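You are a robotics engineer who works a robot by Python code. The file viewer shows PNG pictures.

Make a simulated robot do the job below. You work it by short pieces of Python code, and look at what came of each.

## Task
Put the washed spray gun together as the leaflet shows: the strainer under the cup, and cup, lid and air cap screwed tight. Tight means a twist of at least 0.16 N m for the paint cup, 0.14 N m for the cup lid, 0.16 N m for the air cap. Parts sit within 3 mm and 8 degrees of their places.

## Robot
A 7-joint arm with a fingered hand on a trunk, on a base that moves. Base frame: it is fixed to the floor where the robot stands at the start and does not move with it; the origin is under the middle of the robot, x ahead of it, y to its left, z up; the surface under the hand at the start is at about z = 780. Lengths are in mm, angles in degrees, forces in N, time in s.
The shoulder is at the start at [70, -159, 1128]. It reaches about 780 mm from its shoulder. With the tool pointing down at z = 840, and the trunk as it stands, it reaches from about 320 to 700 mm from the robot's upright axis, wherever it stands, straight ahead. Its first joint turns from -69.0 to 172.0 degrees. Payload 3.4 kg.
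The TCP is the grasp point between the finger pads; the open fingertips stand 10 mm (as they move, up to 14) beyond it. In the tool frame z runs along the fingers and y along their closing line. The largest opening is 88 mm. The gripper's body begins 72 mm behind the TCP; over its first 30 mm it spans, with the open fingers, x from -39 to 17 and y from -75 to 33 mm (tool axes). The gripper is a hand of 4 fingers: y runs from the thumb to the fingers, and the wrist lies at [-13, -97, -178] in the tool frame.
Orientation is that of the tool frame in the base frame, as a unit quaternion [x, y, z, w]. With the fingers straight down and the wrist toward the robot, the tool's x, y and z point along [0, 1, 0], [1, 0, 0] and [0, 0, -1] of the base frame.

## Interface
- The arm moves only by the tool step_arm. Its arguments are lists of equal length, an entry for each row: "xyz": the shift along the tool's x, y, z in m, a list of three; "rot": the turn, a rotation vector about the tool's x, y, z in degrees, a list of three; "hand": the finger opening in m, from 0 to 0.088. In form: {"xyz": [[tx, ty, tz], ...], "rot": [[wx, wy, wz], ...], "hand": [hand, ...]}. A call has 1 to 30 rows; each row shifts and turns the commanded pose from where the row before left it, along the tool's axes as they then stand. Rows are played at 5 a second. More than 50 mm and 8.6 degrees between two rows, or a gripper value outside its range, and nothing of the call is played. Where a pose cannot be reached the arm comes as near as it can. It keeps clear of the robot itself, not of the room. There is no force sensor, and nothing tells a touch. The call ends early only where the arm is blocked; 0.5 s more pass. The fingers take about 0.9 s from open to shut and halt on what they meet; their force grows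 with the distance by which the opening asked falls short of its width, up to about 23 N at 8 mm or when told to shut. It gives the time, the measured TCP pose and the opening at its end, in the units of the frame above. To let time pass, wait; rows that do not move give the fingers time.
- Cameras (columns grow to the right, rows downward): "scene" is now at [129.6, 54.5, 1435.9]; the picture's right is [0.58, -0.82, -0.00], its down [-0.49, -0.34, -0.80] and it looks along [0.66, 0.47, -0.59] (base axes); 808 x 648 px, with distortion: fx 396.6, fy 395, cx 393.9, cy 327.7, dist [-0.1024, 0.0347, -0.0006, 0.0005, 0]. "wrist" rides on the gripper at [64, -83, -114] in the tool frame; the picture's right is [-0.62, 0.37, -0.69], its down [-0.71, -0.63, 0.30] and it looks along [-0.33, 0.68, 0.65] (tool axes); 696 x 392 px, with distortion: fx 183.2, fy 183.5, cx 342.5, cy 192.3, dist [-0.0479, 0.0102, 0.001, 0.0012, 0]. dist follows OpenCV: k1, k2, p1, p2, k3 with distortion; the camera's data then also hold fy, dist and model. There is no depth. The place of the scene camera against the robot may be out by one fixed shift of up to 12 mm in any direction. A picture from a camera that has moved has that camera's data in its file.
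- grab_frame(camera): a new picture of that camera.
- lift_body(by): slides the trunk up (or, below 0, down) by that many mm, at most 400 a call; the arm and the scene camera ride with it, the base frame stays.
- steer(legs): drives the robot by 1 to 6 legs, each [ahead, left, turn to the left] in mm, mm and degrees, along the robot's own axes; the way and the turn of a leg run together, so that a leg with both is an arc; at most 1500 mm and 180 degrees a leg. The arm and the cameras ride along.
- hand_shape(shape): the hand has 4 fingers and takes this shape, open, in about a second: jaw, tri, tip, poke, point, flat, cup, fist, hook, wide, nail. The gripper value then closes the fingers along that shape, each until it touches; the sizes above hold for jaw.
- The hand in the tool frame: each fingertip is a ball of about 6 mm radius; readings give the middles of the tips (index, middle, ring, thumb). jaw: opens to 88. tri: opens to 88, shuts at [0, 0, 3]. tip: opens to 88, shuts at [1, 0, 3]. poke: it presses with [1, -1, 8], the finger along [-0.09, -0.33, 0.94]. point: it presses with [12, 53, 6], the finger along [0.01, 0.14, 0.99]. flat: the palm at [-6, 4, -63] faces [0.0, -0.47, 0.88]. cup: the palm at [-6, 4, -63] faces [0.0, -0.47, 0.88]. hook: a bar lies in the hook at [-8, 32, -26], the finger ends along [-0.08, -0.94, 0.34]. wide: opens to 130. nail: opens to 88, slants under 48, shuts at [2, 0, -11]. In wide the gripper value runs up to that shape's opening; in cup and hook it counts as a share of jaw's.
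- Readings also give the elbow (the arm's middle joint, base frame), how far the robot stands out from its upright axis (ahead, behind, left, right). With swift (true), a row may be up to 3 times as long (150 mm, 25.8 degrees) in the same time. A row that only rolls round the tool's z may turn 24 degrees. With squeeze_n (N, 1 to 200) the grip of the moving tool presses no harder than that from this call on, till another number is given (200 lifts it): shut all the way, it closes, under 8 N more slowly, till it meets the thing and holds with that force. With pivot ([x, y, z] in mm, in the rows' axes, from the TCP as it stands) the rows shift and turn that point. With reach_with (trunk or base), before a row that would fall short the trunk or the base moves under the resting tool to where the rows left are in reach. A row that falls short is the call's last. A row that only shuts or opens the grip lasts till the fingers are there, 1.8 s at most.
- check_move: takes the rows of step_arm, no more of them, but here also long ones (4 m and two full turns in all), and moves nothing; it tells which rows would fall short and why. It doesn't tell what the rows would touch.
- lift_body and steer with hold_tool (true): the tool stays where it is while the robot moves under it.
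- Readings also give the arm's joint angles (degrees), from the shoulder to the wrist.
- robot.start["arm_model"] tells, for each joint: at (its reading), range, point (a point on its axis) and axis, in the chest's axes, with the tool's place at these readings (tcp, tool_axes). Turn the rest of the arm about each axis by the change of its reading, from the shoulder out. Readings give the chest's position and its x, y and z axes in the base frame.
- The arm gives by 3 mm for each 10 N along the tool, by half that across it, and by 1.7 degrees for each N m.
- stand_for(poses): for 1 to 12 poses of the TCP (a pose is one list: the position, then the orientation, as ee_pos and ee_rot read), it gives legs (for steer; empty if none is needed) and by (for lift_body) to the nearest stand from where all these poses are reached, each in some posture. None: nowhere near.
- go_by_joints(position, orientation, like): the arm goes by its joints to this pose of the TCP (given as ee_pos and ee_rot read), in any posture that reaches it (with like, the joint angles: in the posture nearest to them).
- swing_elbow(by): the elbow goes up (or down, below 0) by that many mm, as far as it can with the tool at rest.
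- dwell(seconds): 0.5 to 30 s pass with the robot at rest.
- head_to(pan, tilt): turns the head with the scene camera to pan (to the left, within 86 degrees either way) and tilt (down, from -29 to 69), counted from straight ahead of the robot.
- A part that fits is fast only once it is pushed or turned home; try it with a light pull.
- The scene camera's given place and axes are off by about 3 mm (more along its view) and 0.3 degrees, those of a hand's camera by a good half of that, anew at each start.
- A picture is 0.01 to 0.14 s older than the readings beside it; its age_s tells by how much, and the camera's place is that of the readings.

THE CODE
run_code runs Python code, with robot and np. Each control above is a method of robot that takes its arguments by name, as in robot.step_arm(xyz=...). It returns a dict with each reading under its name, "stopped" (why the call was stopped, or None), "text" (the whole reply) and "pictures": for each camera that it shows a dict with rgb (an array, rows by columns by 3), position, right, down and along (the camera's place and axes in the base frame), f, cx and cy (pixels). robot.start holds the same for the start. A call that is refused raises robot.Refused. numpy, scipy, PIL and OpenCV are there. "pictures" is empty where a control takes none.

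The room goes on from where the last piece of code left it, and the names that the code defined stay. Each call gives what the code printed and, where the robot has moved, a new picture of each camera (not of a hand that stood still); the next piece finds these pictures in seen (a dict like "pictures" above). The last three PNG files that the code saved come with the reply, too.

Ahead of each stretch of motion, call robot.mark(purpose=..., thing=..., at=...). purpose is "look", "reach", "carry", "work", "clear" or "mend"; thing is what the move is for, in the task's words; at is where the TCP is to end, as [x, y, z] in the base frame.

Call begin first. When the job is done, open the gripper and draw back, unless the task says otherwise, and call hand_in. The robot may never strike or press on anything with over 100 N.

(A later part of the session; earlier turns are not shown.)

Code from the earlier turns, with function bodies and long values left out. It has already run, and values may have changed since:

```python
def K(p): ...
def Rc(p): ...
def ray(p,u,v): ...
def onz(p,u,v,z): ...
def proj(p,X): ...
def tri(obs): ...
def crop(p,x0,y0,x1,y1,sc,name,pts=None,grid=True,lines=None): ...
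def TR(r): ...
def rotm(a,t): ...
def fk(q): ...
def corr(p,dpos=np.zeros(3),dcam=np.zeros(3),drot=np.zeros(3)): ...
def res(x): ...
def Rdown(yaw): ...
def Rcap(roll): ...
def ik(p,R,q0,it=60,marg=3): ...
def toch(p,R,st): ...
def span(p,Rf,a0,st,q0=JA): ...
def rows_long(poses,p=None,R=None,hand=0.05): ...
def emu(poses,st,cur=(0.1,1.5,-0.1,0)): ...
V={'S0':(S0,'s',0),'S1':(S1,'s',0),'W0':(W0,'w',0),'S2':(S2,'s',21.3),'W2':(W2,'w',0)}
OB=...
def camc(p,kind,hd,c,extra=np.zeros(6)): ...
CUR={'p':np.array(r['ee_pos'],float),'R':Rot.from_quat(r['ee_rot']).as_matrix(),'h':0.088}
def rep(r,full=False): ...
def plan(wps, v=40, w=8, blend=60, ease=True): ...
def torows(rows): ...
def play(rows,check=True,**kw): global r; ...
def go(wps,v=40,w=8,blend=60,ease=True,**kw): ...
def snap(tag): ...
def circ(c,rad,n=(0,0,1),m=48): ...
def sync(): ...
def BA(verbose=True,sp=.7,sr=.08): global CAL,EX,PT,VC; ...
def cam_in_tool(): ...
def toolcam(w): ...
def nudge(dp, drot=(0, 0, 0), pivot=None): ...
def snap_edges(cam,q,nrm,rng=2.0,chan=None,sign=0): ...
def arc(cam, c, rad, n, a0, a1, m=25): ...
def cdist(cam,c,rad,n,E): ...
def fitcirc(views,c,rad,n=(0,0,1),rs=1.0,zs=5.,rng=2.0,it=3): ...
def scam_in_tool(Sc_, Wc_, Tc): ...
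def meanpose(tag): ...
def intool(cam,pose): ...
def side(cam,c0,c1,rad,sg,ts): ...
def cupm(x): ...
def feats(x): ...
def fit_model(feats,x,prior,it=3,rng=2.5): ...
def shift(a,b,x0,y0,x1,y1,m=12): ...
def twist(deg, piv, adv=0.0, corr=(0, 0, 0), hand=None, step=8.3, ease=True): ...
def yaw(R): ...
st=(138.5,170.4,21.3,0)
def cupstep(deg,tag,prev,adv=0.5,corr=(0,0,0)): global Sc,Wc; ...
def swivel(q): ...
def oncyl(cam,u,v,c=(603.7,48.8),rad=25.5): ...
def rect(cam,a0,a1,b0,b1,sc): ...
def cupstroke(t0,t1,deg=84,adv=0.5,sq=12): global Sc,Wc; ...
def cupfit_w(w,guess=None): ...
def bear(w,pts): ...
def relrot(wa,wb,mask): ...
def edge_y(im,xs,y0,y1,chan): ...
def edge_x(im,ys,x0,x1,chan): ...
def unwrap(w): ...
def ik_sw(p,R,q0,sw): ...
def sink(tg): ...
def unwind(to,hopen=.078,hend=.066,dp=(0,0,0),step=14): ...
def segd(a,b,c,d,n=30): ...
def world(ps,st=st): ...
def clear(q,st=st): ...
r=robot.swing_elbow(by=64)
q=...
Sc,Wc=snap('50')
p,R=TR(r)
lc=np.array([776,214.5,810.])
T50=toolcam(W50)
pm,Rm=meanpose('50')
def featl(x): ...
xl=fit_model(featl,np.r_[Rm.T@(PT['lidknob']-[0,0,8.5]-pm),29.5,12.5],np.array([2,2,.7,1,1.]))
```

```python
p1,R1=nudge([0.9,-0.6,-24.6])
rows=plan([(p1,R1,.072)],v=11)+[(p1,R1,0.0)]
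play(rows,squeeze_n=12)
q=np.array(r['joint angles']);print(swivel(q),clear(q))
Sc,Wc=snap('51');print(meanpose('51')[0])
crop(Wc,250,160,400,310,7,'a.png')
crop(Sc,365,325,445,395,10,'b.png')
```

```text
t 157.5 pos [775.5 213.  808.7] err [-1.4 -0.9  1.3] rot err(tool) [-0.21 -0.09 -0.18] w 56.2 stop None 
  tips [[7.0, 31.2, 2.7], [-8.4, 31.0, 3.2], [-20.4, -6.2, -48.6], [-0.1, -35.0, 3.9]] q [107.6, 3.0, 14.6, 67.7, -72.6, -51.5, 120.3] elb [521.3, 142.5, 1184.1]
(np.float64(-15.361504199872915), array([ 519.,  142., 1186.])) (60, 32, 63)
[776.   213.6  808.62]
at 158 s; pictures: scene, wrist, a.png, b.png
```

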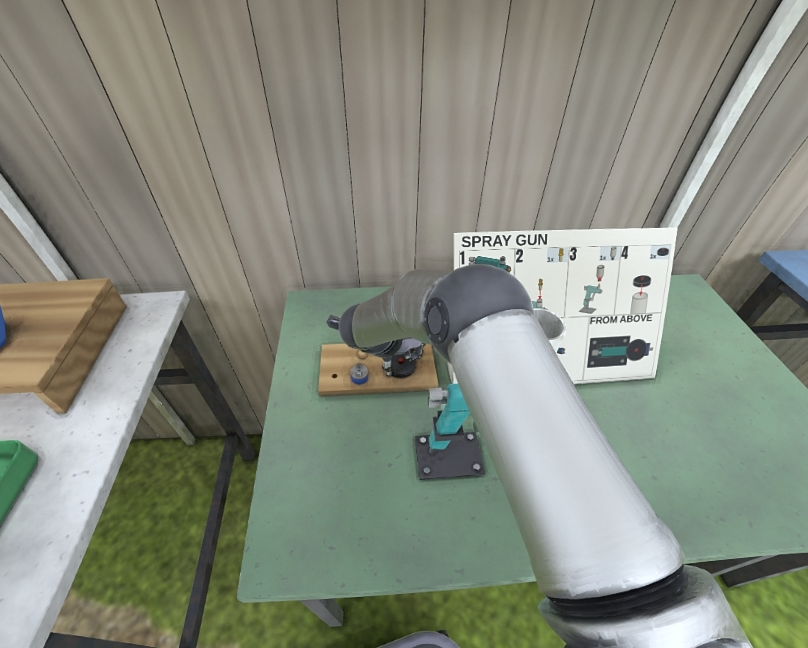

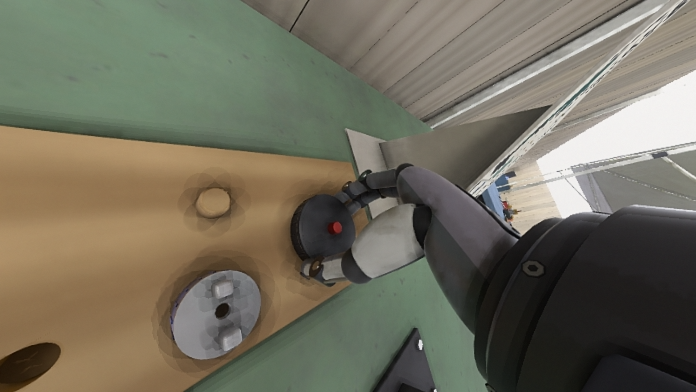

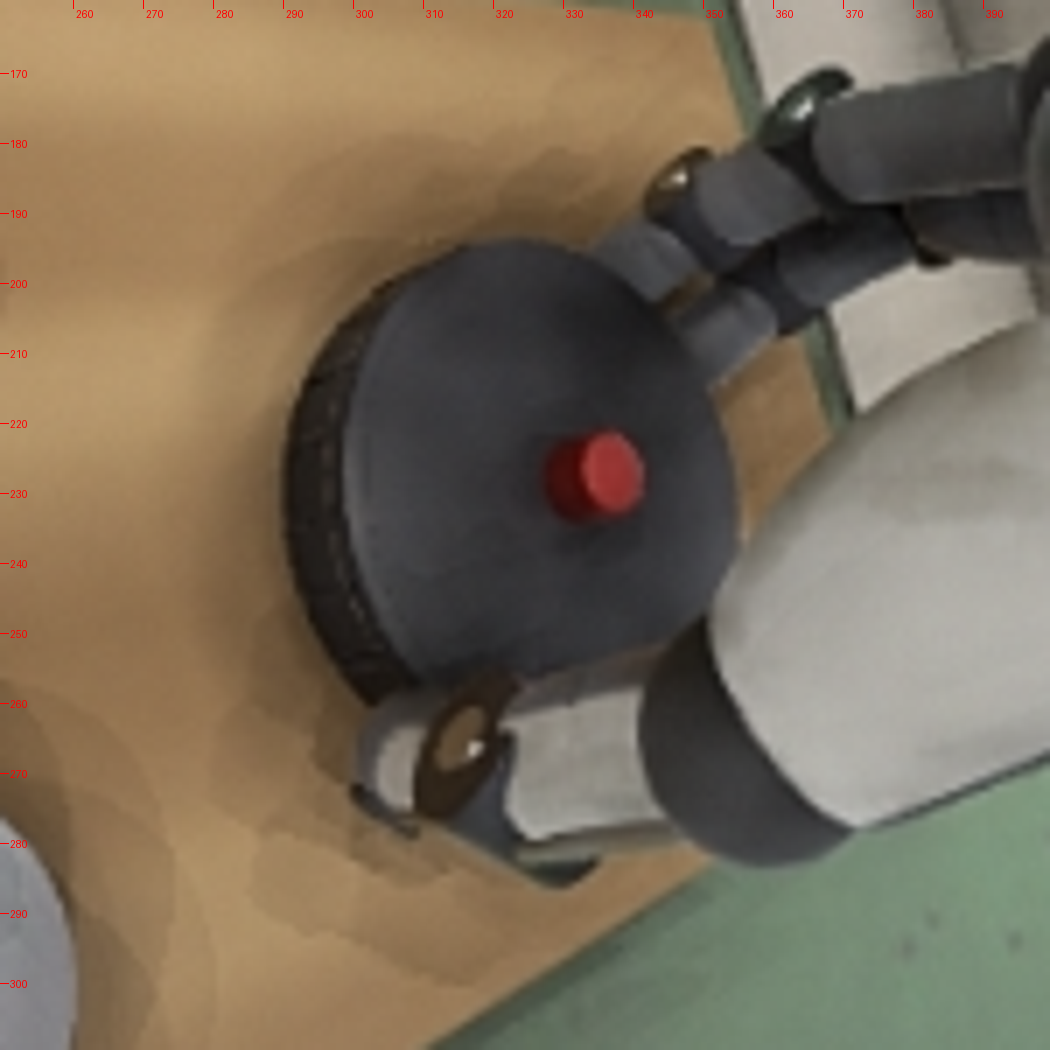

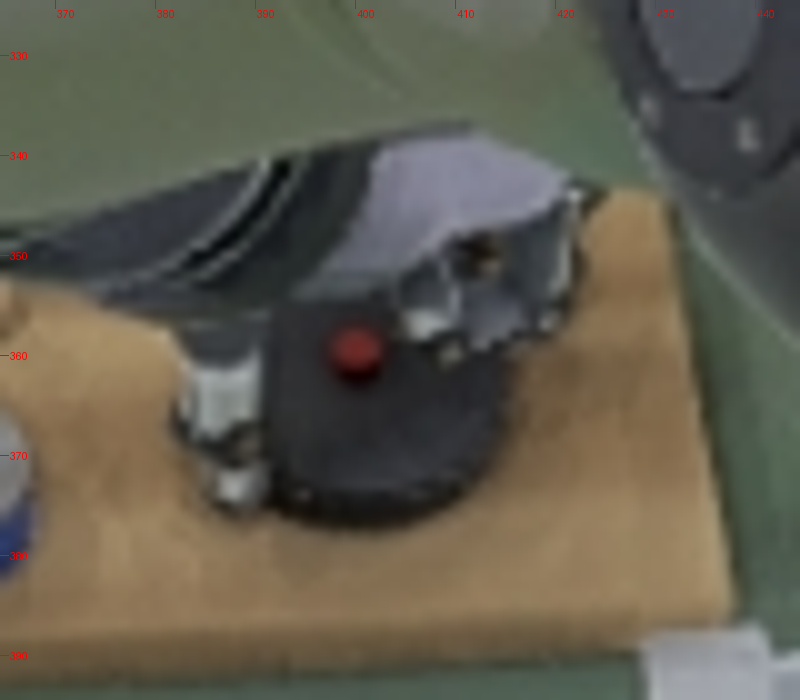

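```python
robot.mark(purpose='carry',thing='cup lid',at=[604,48.5,1110])
play([(CUR['p']+[0,0,d],CUR['R'],0.0) for d in (3,10,22,40,62,80)])
Sc,Wc=snap('52')
crop(Wc,250,160,400,310,7,'a.png')
print('lid in hand',shift(W51,W52,322,215,346,240))
sync()
wps=[((770,215,1120),Rdown(-5),0.),((700,130,1165),Rdown(70),0.),((615,55,1160),Rdown(128),0.),((604,48.5,1125),Rdown(140),0.)]
rows=plan(wps,v=40,w=8.3,blend=70);print(len(rows))
q=np.array(r['joint angles'])
for p_,R_,h in rows:
    q,ok=ik(*toch(p_,R_,st),q);print(p_.round(),round(yaw(R_)),ok,q.round(),round(swivel(q)[0]),clear(q))
print(robot.check_move(**torows(rows[:30]))['text'])
```

```text
t 159.2 pos [774.6 214.7 889.6] err [-2.3  0.8  2.2] rot err(tool) [-0.26  0.02 -0.18] w 54.3 stop None 
  tips [[8.5, 31.0, 2.8], [-8.5, 29.9, 3.4], [-21.7, -5.1, -54.2], [-0.2, -35.6, 2.9]] q [119.2, 5.4, 17.0, 74.0, -69.8, -56.4, 115.3] elb [507.5, 128.7, 1240.9]
lid in hand [-0.37  0.4   0.92]
25
[774. 215. 905.] -42 True [121.   6.  18.  75. -70. -56. 112.] -18 (81, 94, 82)
[774. 215. 937.] -37 True [127.   8.  18.  79. -71. -55. 107.] -20 (88, 103, 91)
[773. 215. 977.] -30 True [132.  11.  20.  82. -72. -54.  99.] -22 (98, 119, 104)
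[ 772.  215. 1016.] -23 True [137.  15.  22.  84. -72. -54.  90.] -25 (110, 140, 119)
[ 771.  215. 1056.] -16 True [142.  18.  24.  84. -71. -54.  80.] -29 (125, 166, 136)
[ 769.  213. 1092.] -8 True [145.  22.  27.  83. -70. -55.  69.] -34 (138, 192, 157)
[ 764.  208. 1116.] 0 True [148.  27.  30.  84. -69. -55.  58.] -39 (144, 208, 173)
[ 758.  200. 1128.] 8 True [149.  32.  32.  86. -68. -54.  48.] -45 (144, 215, 182)
[ 750.  191. 1133.] 16 True [151.  37.  33.  88. -67. -53.  38.] -51 (141, 216, 186)
[ 742.  181. 1138.] 25 True [151.  42.  36.  89. -65. -54.  27.] -56 (137, 218, 191)
[ 735.  172. 1143.] 33 True [151.  46.  38.  89. -62. -55.  16.] -62 (131, 220, 197)
[ 727.  163. 1148.] 41 True [150.  50.  41.  88. -59. -58.   5.] -67 (126, 222, 203)
[ 719.  153. 1153.] 49 True [149.  53.  44.  87. -55. -61.  -6.] -72 (122, 224, 209)
[ 712.  144. 1157.] 58 True [148.  56.  47.  85. -51. -65. -17.] -76 (119, 227, 216)
[ 703.  135. 1161.] 66 True [147.  57.  49.  83. -48. -70. -27.] -79 (116, 229, 223)
[ 693.  125. 1163.] 74 True [146.  59.  52.  82. -44. -75. -36.] -81 (111, 228, 229)
[ 682.  114. 1164.] 82 True [145.  60.  53.  81. -42. -80. -44.] -83 (105, 227, 236)
[ 670.  104. 1163.] 90 True [144.  61.  55.  80. -39. -85. -52.] -85 (98, 223, 242)
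[ 658.   93. 1163.] 99 True [143.  62.  56.  79. -37. -90. -59.] -86 (92, 221, 248)
[ 646.   82. 1162.] 107 True [143.  63.  57.  79. -36. -95. -66.] -87 (86, 218, 255)
[ 634.   72. 1161.] 115 True [ 142.   63.   57.   78.  -34. -101.  -72.] -88 (82, 216, 263)
[ 623.   62. 1158.] 123 True [ 142.   64.   58.   79.  -34. -105.  -78.] -89 (76, 211, 269)
[ 612.   54. 1149.] 131 True [ 141.   65.   58.   81.  -34. -109.  -85.] -89 (64, 201, 270)
[ 607.   50. 1133.] 137 True [ 139.   66.   58.   83.  -34. -110.  -89.] -88 (48, 185, 265)
[ 604.   48. 1125.] 140 True [ 139.   67.   58.   84.  -35. -111.  -92.] -88 (40, 177, 263)
every row is in reach
fingertips at the last pose, as now bent (base frame): [[575.0, 63.0, 1121.0], [586.0, 74.0, 1121.0], [620.0, 63.0, 1178.0], [631.0, 26.0, 1121.0]]
at 159 s; pictures: scene, wrist, a.png
```

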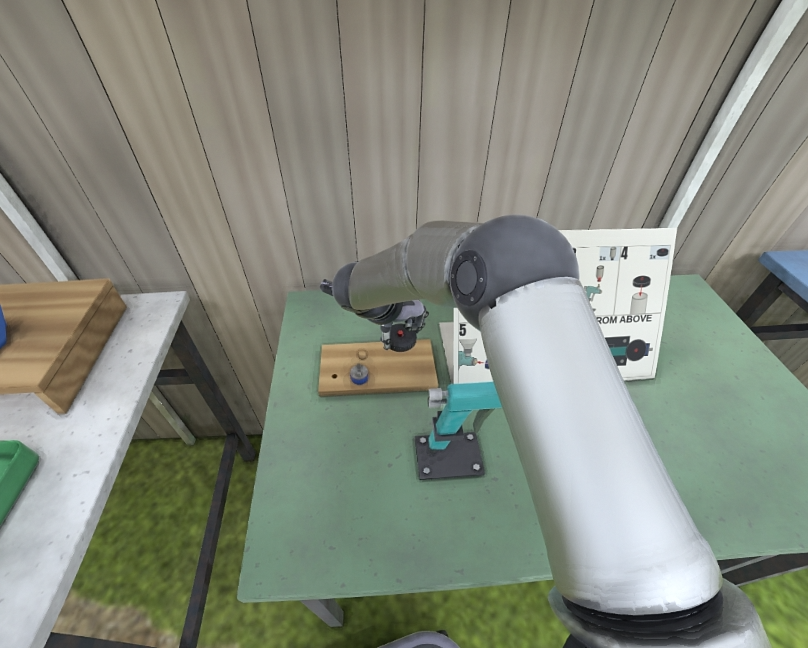

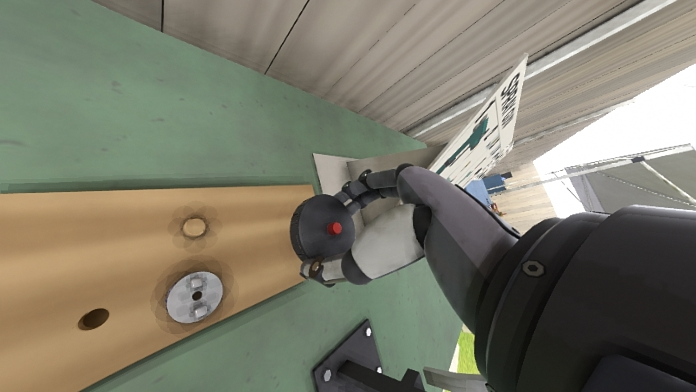

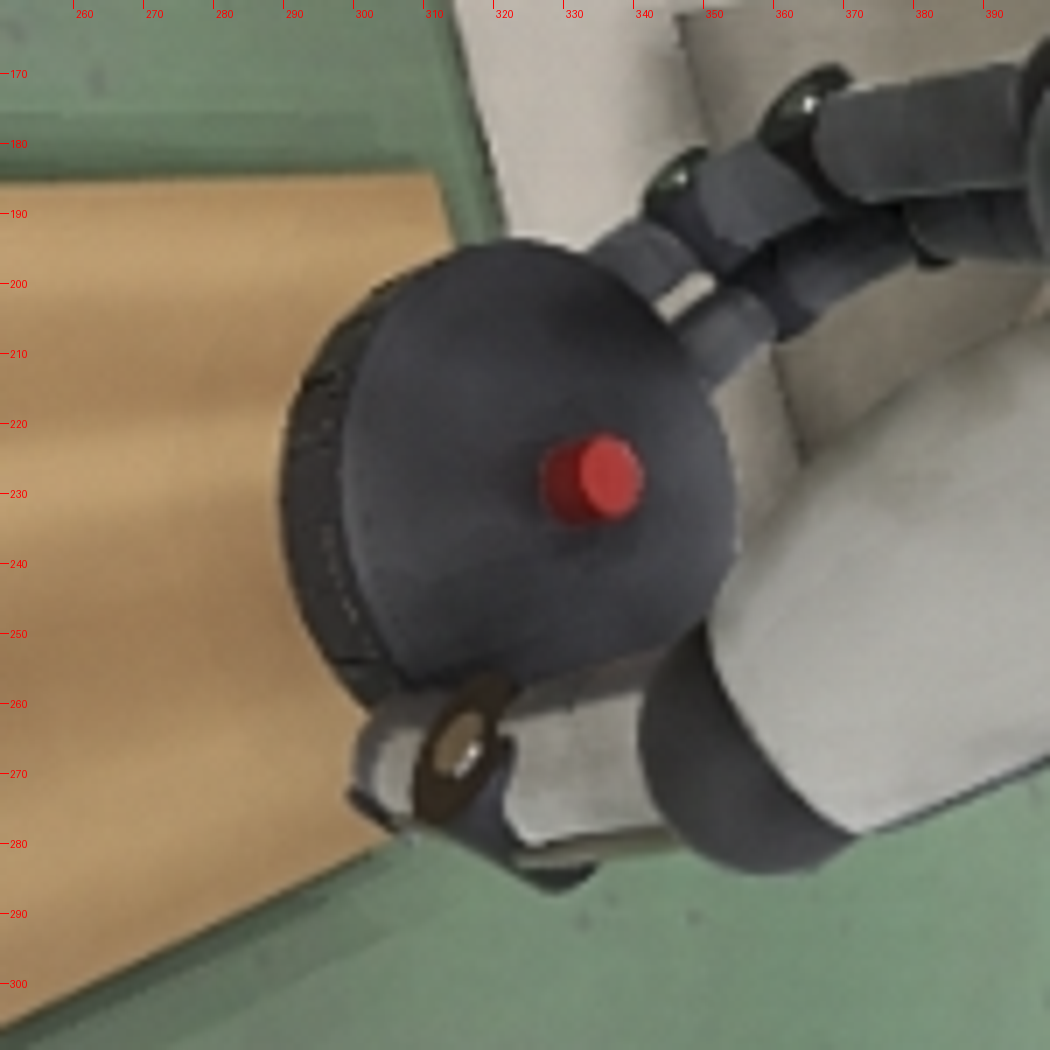

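```python
play(rows)
q=np.array(r['joint angles']);print(swivel(q),clear(q))
Sc,Wc=snap('53');pm,Rm=meanpose('53');print(pm)
T53=toolcam(W53);T52=toolcam(W52)
def featl(x):
    top=np.array(x[:3]);n=np.array([x[3],x[4],1.]);n/=np.linalg.norm(n)
    return [('c',T53,top,29.7,250,290),('c',T53,top,29.7,345,375),('c',T53,top+n*11.7,29.7,135,235),('c',T53,top,29.4,150,220),('c',T53,top-n*8.5,4.0,270,450)],n
xl=fit_model(featl,np.array([0,-1,-1.5,0,0.]),np.array([2,2,1,.03,.03]));print(xl,xl[3:]*57.3,pm+Rm@xl[:3]);XL=xl
n=np.array([xl[3],xl[4],1.]);cr=np.array([603.8,48.6,1102.5]);crt=Rm.T@(cr-pm);print(crt)
crop(T53,250,160,400,310,7,'a.png',lines=[circ(xl[:3],29.7,n),circ(xl[:3]+n*11.7,29.7,n),circ(xl[:3]-n*8.5,4,n),circ(crt+[0,0,69],26.1)])
crop(Sc,495,265,595,400,8,'b.png',lines=[circ(cr,26.1),circ(pm+Rm@(xl[:3]+n*11.7),29.7)])
```

```text
t 165.5 pos [ 603.2   48.7 1124.6] err [-0.8  0.2 -0.4] rot err(tool) [-0.06 -0.15  0.2 ] w 50.3 stop None 
  tips [[8.4, 29.8, 3.4], [-8.3, 29.2, 2.4], [-21.2, -3.1, -54.4], [-0.3, -34.1, 2.8]] q [141.1, 66.9, 55.8, 85.3, -34.4, -110.1, -91.3] elb [443.8, -146.6, 1217.8]
(np.float64(-87.60002200680339), array([ 439., -148., 1220.])) (41, 179, 268)
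[ 603.93   48.48 1125.15]
rms 0.5429846568084528 sd [0.12 0.2  0.28 0.01 0.01]
[ 1.06 -4.18 -2.66  0.01  0.  ] [0.66 0.02] [ 606.43   44.97 1127.81]
[ 0.04  0.15 22.65]
at 165 s; pictures: scene, wrist, a.png, b.png
```

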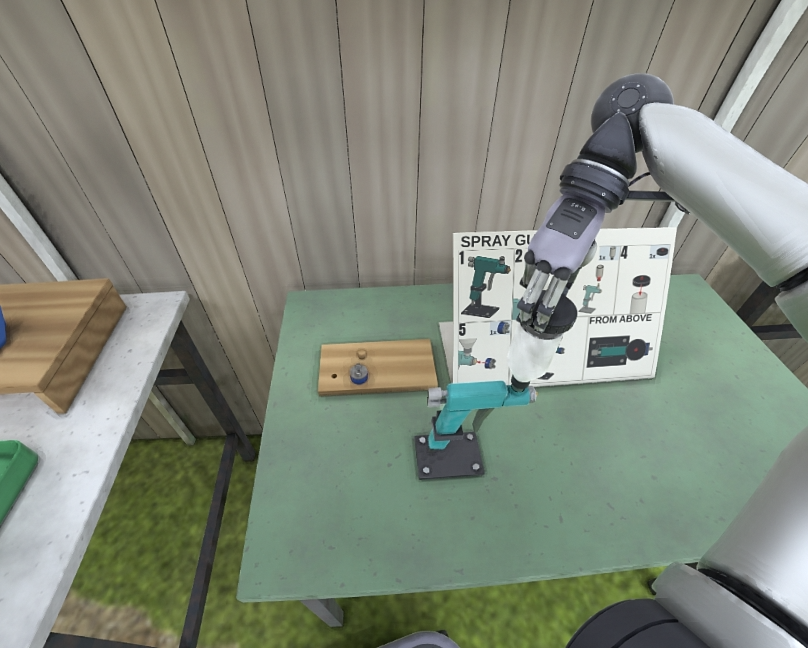

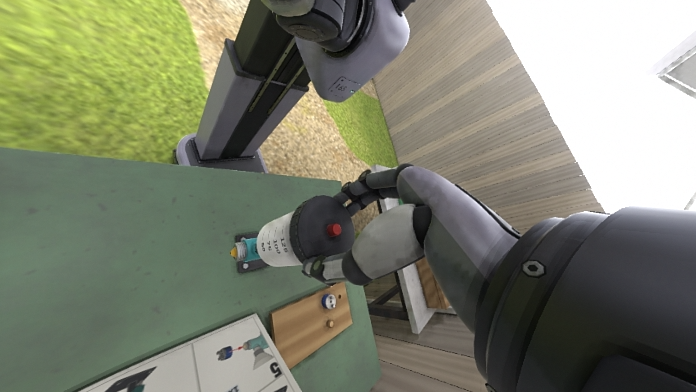

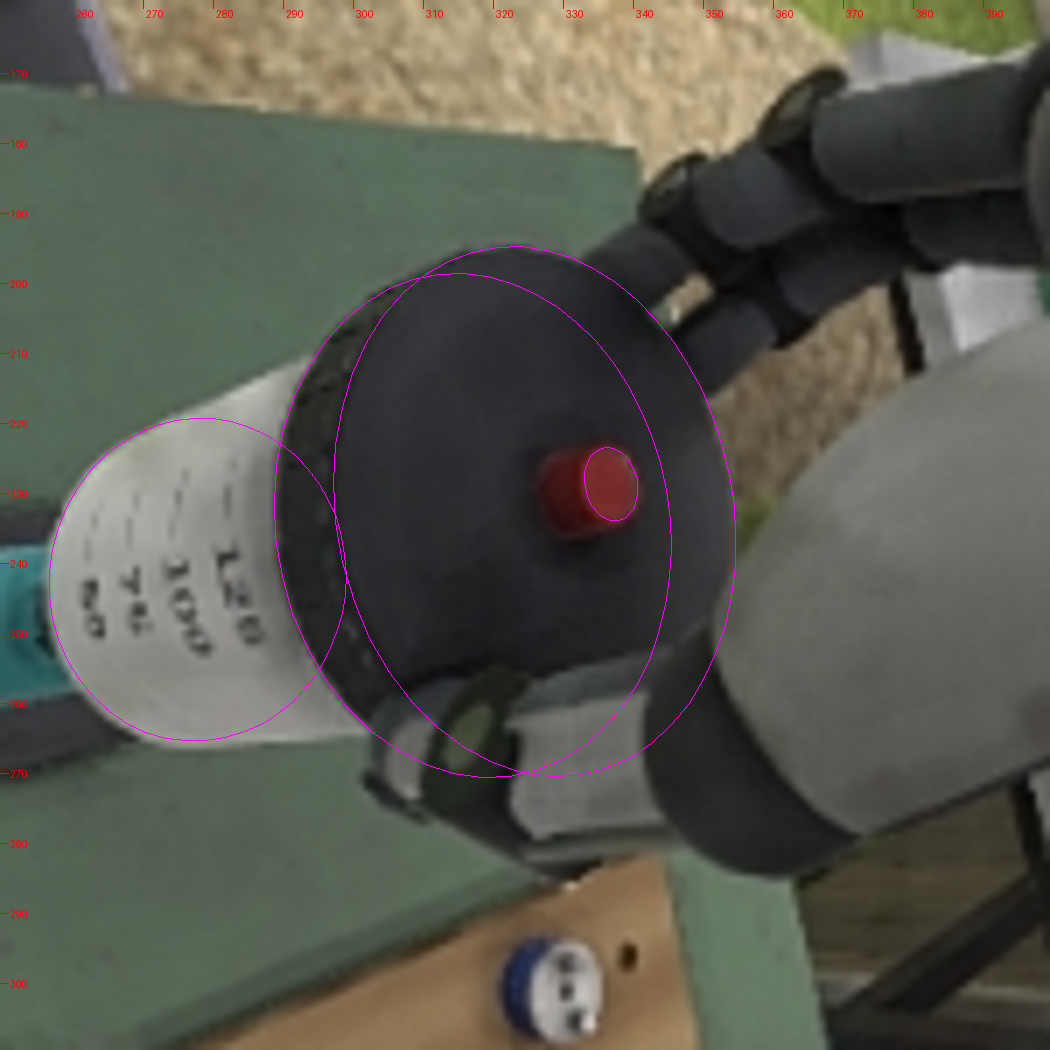

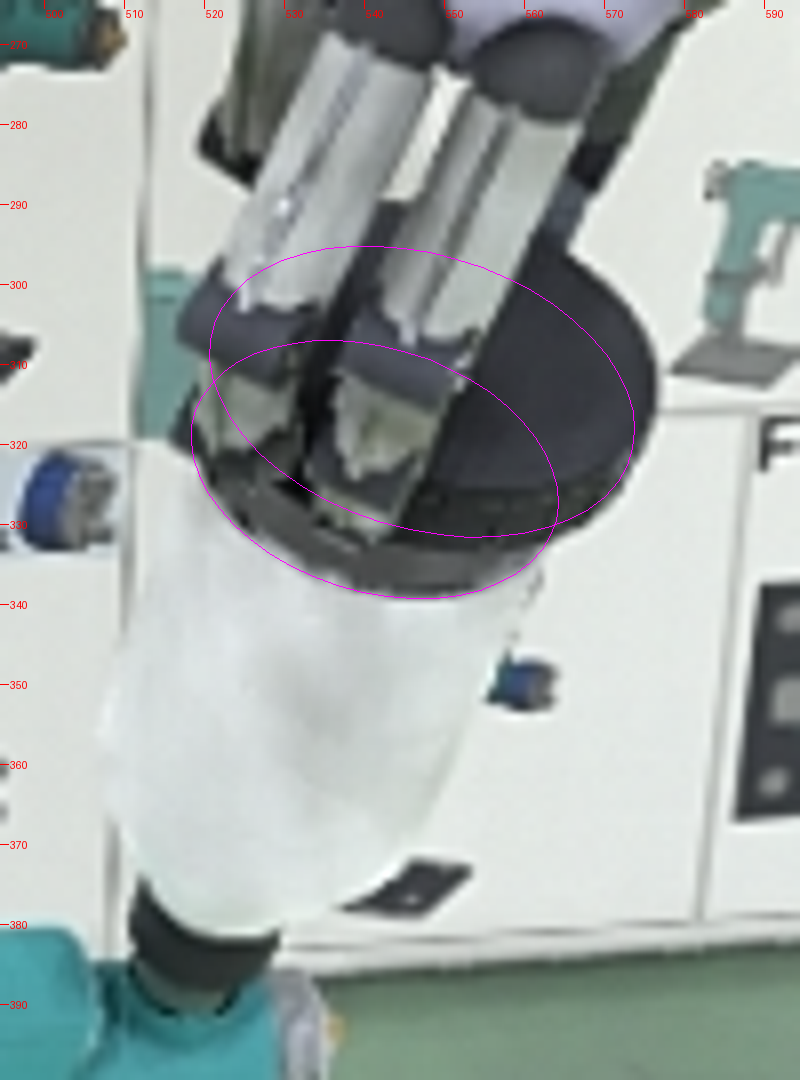

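```python
def fl(x):
    top=np.array(x[:3]);n=np.array([0,0,-1.])
    return [('c',Wc,top,29.7,250,290),('c',Wc,top,29.7,345,375),('c',Wc,top+n*11.7,29.7,135,235),('c',Wc,top-n*8.5,4.0,270,450),('c',Sc,top,29.7,305,375),('c',Sc,top+n*11.7,29.7,25,100)],n
def fc(x):
    top=np.array(x[:3]);n=np.array([0,0,-1.])
    return [('c',Wc,top+n*69,26.1,95,240),('s',Wc,top,top+n*69,26.1,1,np.linspace(.4,.9,10)),('s',Wc,top,top+n*69,26.1,-1,np.linspace(.4,.9,10)),('c',Sc,top,23,50,150),('c',Sc,top+n*113.8,11.8,20,180)],n
xl=fit_model(fl,np.array([605.5,45.5,1127]),np.array([3,3,3.]));xc=fit_model(fc,np.array([603.8,48.6,1102.5]),np.array([3,3,3.]));print(xl,xc,xl-xc)
L=[circ(xl,29.7),circ(xl-[0,0,11.7],29.7),circ(xc,23),circ(xc-[0,0,69],26.1),circ(xc-[0,0,113.8],11.8)]
crop(Wc,250,160,400,310,7,'a.png',lines=L);crop(Sc,495,265,595,400,8,'b.png',lines=L)
```

```text
rms 0.7270376976975589 sd [0.09 0.09 0.13]
rms 0.7849102472923137 sd [0.12 0.14 0.19]
[ 606.51   45.74 1126.64] [ 604.72   48.62 1098.95] [ 1.79 -2.88 27.69]
at 165 s; pictures: a.png, b.png
```

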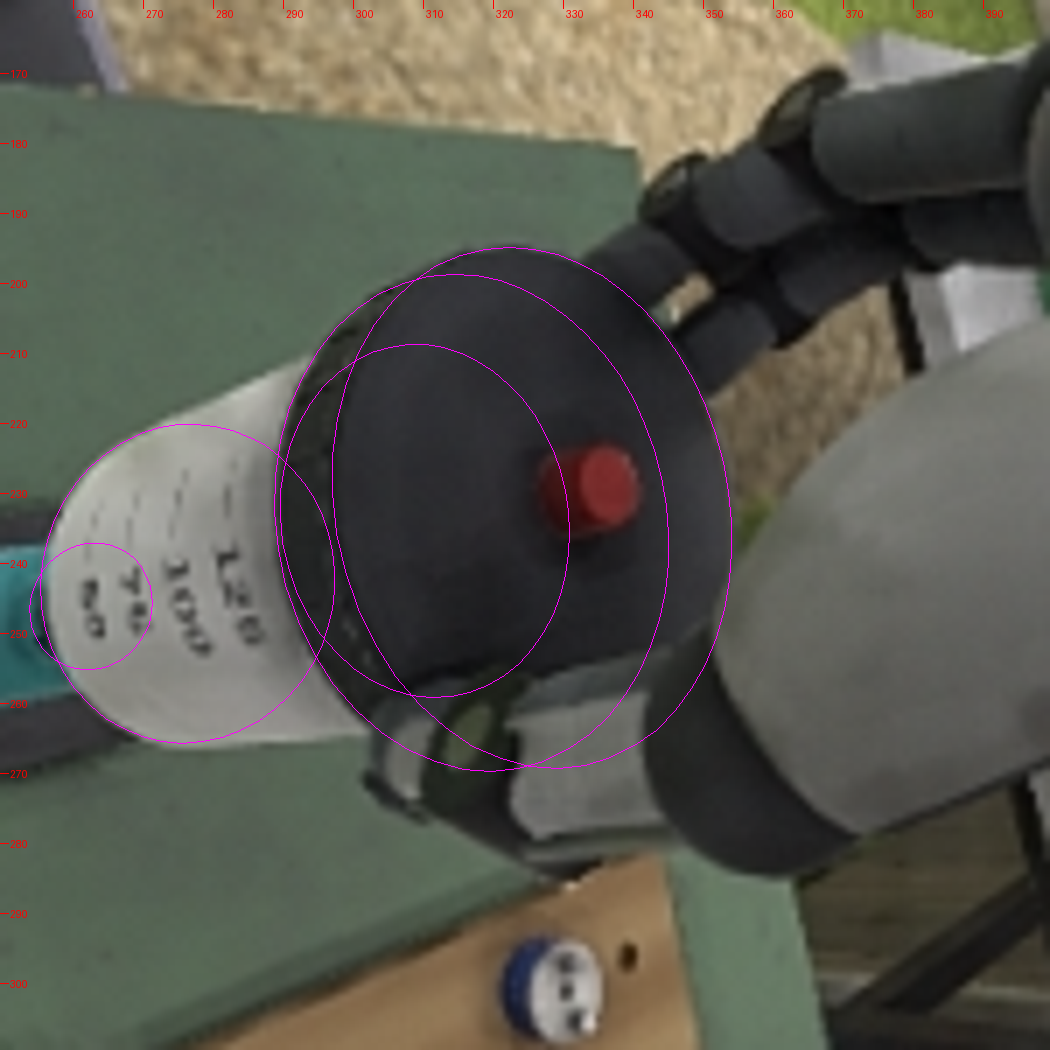

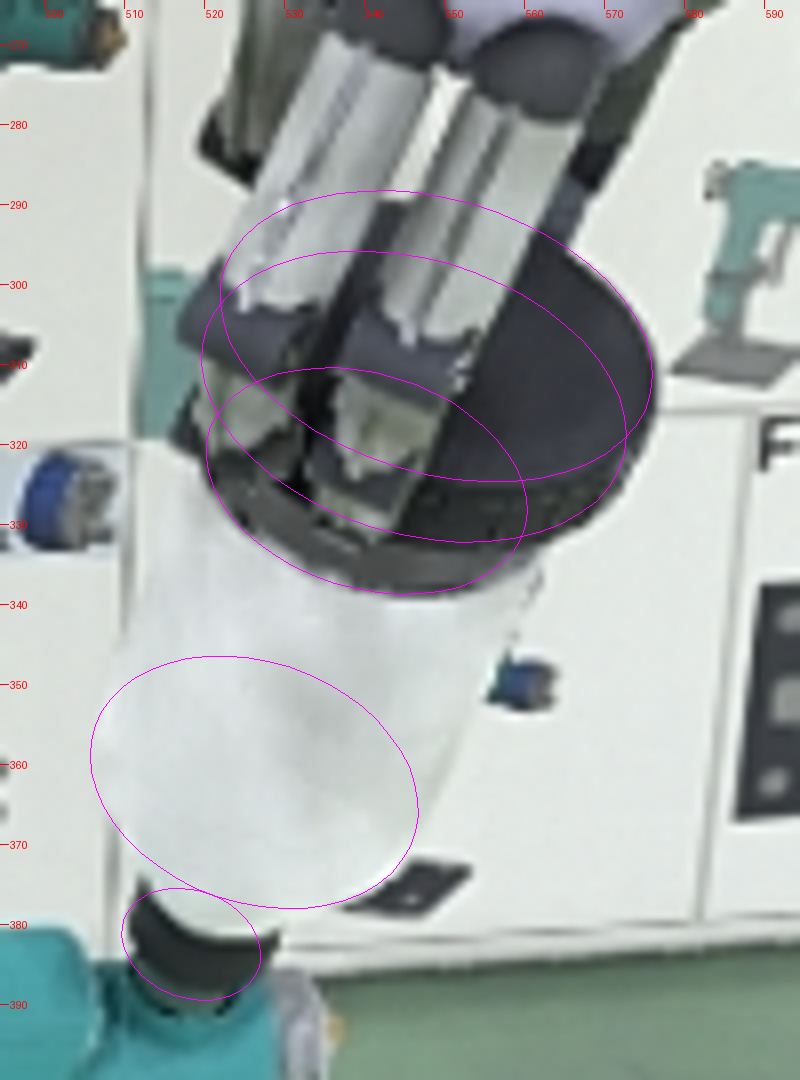

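```python
p1,R1=nudge([-2.1,2.9,-6]);p2=p1+[0,0,-6]
go([(p1,R1,0.),(p2,R1,0.)],v=5,blend=4)
Sc,Wc=snap('54');pm,Rm=meanpose('54');print(pm)
xl=fit_model(fl,np.array([604.5,48.5,1114.6]),np.array([3,3,3.]));xc=fit_model(fc,np.array([604.5,48.6,1100.5]),np.array([3,3,.3]));print(xl,xc,xl-xc)
L=[circ(xl,29.7),circ(xl-[0,0,11.7],29.7),circ(xc,26.1),circ(xc-[0,0,69],26.1),circ(xc-[0,0,113.8],11.8)]
crop(Wc,250,160,400,310,7,'a.png',lines=L);crop(Sc,495,265,595,400,8,'b.png')
```

```text
t 166.9 pos [ 601.8   52.4 1109.6] err [-0.1  1.  -3.4] rot err(tool) [-0.06 -0.15  0.2 ] w 50.3 stop None 
  tips [[8.4, 29.8, 3.4], [-8.3, 29.2, 2.4], [-21.2, -3.1, -54.4], [-0.3, -34.1, 2.8]] q [140.6, 68.1, 55.2, 87.8, -35.1, -108.1, -91.3] elb [441.0, -148.1, 1211.2]
[ 602.     52.54 1110.2 ]
rms 0.7457005937856004 sd [0.08 0.09 0.13]
rms 0.7372613598732204 sd [0.1  0.11 0.19]
[ 604.37   49.26 1113.  ] [ 605.33   48.39 1102.15] [-0.95  0.87 10.85]
at 167 s; pictures: scene, wrist, a.png, b.png
```

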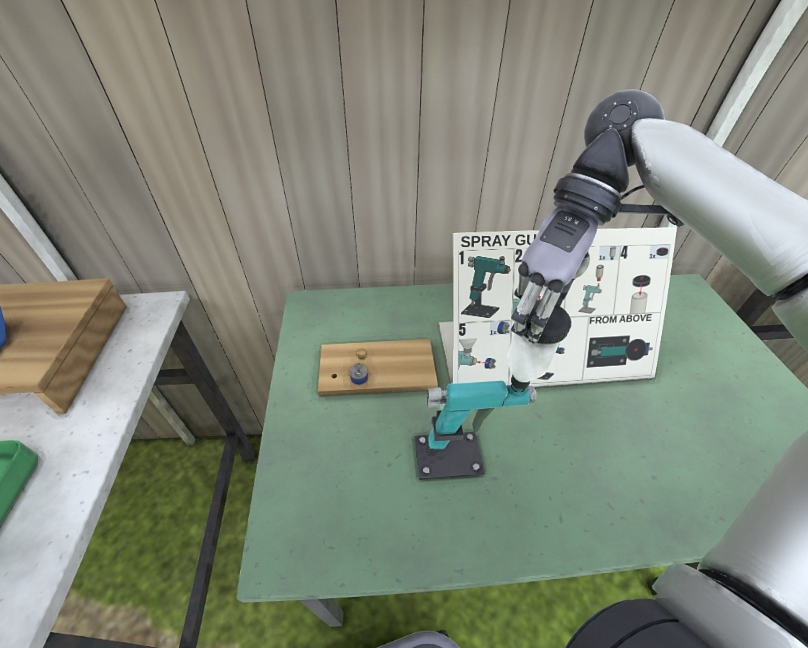

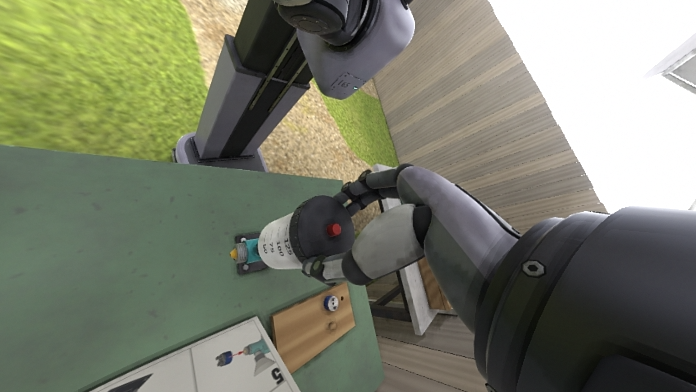

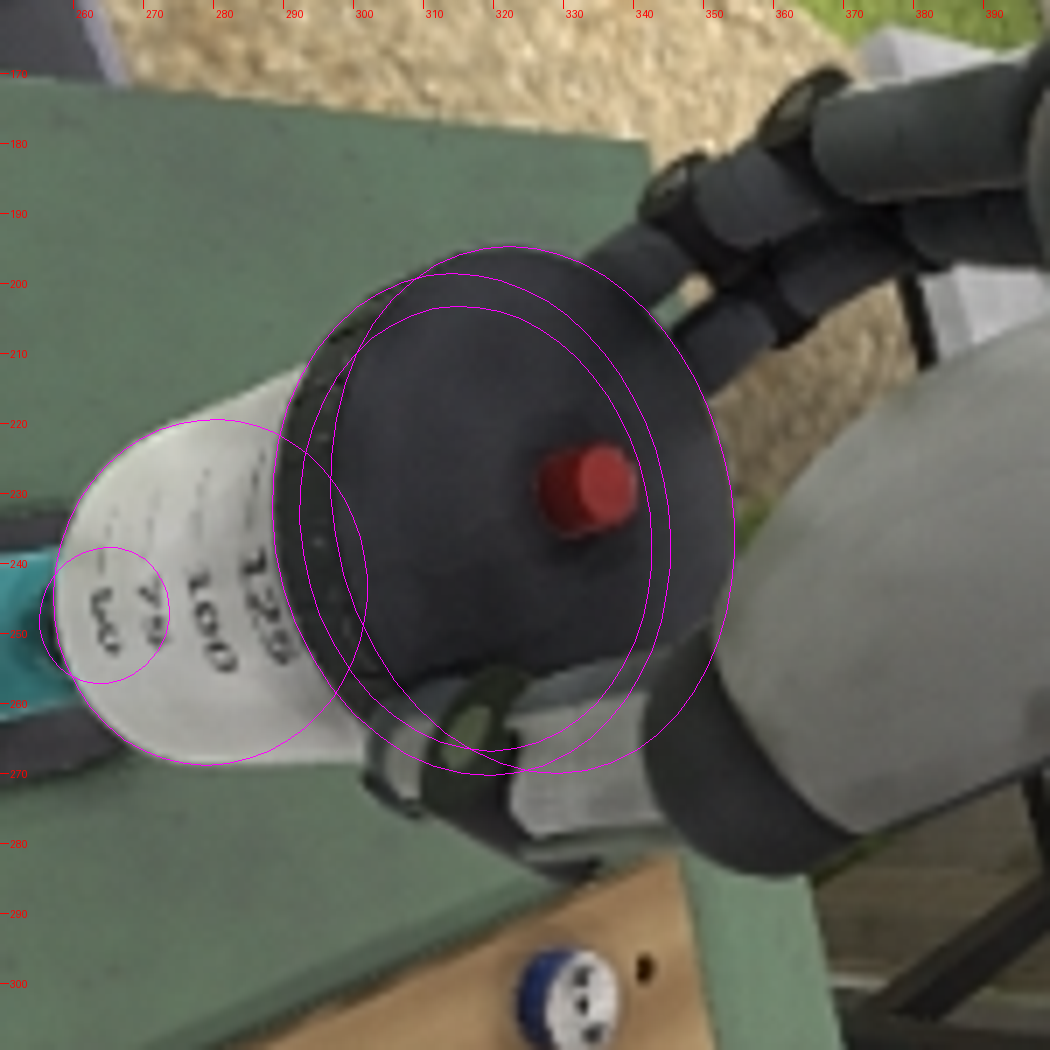

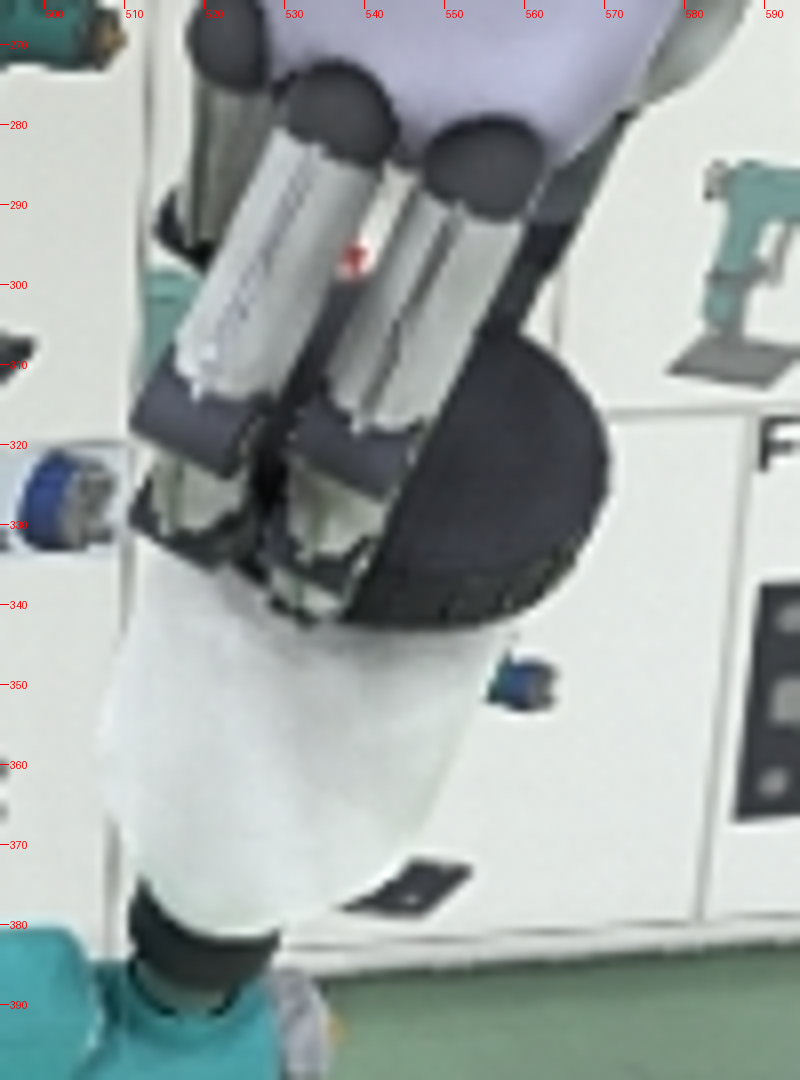

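```python
p1,R1=nudge([0.5,-0.6,-7])
go([(p1,R1,0.)],v=3)
Sc,Wc=snap('55');pm,Rm=meanpose('55');print(pm)
print('lid in hand',shift(W54,W55,322,215,346,240),'cup',shift(W54,W55,252,222,285,262))
print('lid in scene',shift(S54,S55,548,315,575,346))
crop(Wc,250,160,400,310,7,'a.png');crop(Sc,495,265,595,400,8,'b.png')
```

```text
t 168.2 pos [ 602.1   52.9 1107.3] err [-0.3  2.1  1.3] rot err(tool) [ 0.1  -0.21  0.2 ] w 50.3 stop None 
  tips [[8.4, 29.8, 3.4], [-8.3, 29.2, 2.4], [-21.2, -3.1, -54.4], [-0.3, -34.1, 2.8]] q [140.2, 68.4, 54.9, 88.0, -35.6, -107.6, -92.0] elb [441.1, -149.5, 1209.6]
[ 602.13   52.54 1107.23]
lid in hand [ 0.9  -0.73  0.98] cup [ 2.16 -1.89  0.97]
lid in scene [-0.51  1.3   1.  ]
at 168 s; pictures: scene, wrist, a.png, b.png
```

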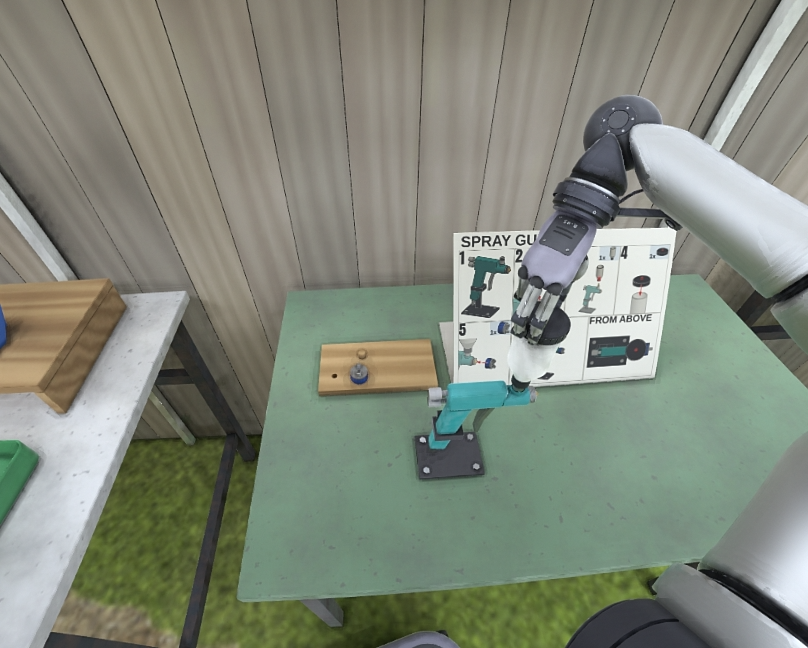

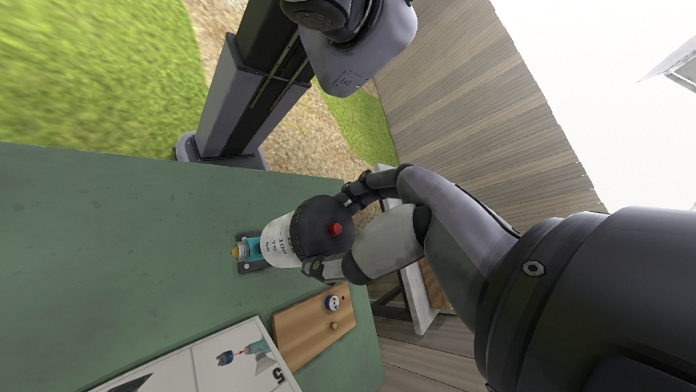

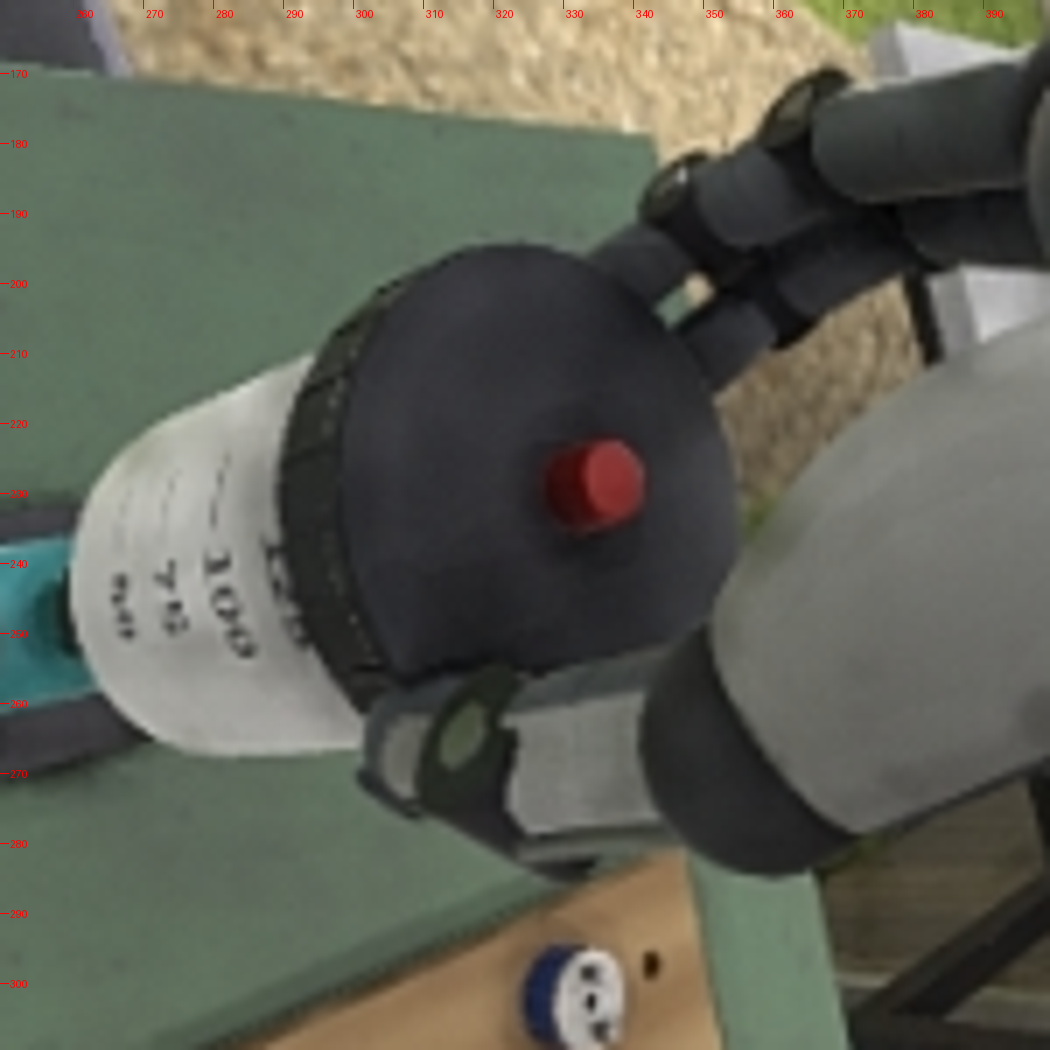

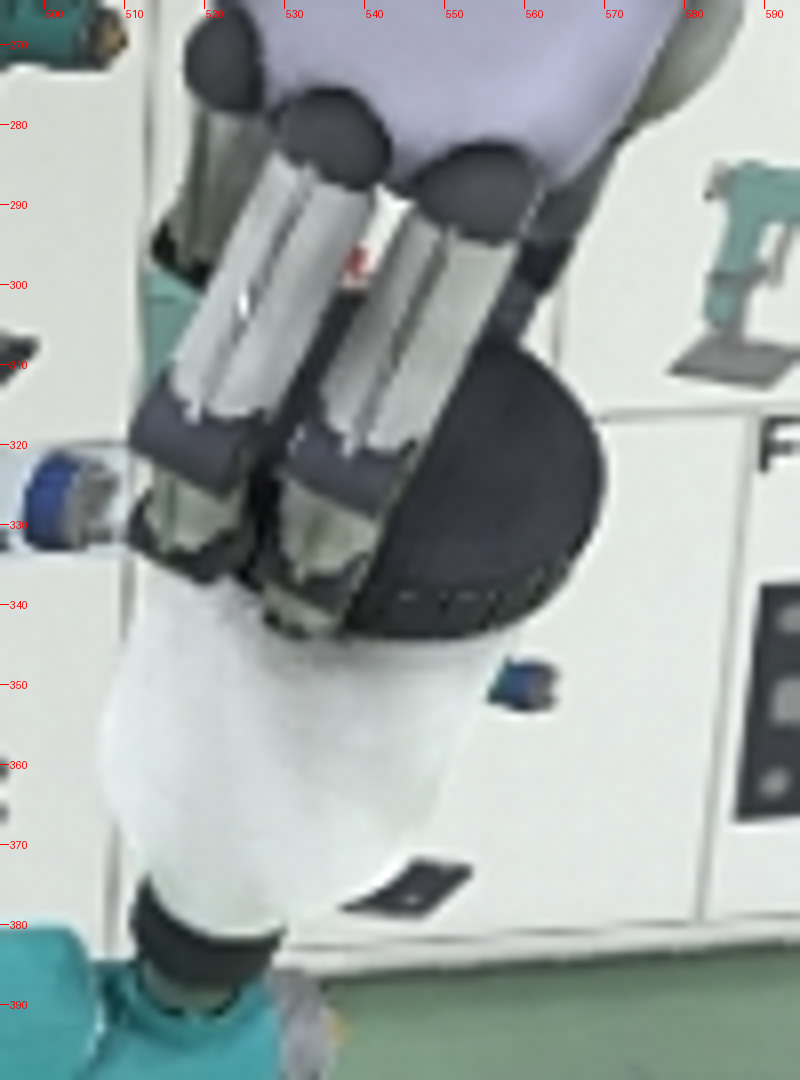

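```python
robot.mark(purpose='work',thing='cup lid',at=[604,48.5,1104])
PIV=(1.2,-3.9,0)
def lidstate(tg,zg):
    global Sc,Wc
    w=globals()['W'+tg];T=toolcam(w);pm,Rm=meanpose(tg)
    def f1(x):
        top=np.array(x[:3]);n=np.array([0,0,1.])
        return [('c',T,top,29.7,250,290),('c',T,top+n*11.7,29.7,135,235),('c',T,top-n*8.5,4.0,270,450)],n
    def f2(x):
        top=np.array(x[:3]);n=np.array([0,0,1.])
        return [('c',T,top+n*69,26.1,95,240),('s',T,top,top+n*69,26.1,1,np.linspace(.4,.9,10)),('s',T,top,top+n*69,26.1,-1,np.linspace(.4,.9,10))],n
    a=fit_model(f1,np.array([1.,-3.9,-3.]),np.array([2,2,1.]));b=fit_model(f2,np.r_[a[:2],zg],np.array([1,1,3.]))
    print(tg,'lid(tool)',a,'cup(tool)',b,'cup-lid',b-a,'lid world',pm+Rm@a,'yaw',round(yaw(Rm),1))
lidstate('55',5)
play(twist(90,PIV,adv=0.5,corr=(0,0,0)))
Sc,Wc=snap('56');lidstate('56',5)
crop(Wc,250,160,400,310,7,'a.png');crop(Sc,495,265,595,400,8,'b.png')
```

```text
rms 0.28711855628821203 sd [0.12 0.18 0.27]
rms 0.29000591992069374 sd [0.25 0.29 1.05]
55 lid(tool) [ 1.36 -4.2  -3.98] cup(tool) [ 1.86 -4.15  3.67] cup-lid [0.5  0.05 7.65] lid world [ 604.45   48.79 1111.21] yaw 139.8
t 171.3 pos [ 606.4   50.8 1106.3] err [-1.64  1.21  0.8 ] rot err(tool) [0.19 0.18 0.13] w 50.0 stop None 
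  tips [[8.2, 28.6, 2.3], [-7.4, 28.2, 2.4], [-21.2, -3.1, -54.4], [-0.3, -34.1, 2.8]] q [157.4, 93.8, 57.1, 118.7, -76.3, -84.9, 1.7] elb [382.3, -206.0, 1127.5]
rms 0.17512358879932605 sd [0.11 0.17 0.26]
rms 0.4731446596931118 sd [0.27 0.34 1.19]
56 lid(tool) [ 1.28 -4.45 -3.94] cup(tool) [ 1.63 -4.68  2.09] cup-lid [ 0.35 -0.24  6.03] lid world [ 603.8    47.9  1110.17] yaw 49.9
at 171 s; pictures: scene, wrist, a.png, b.png
```

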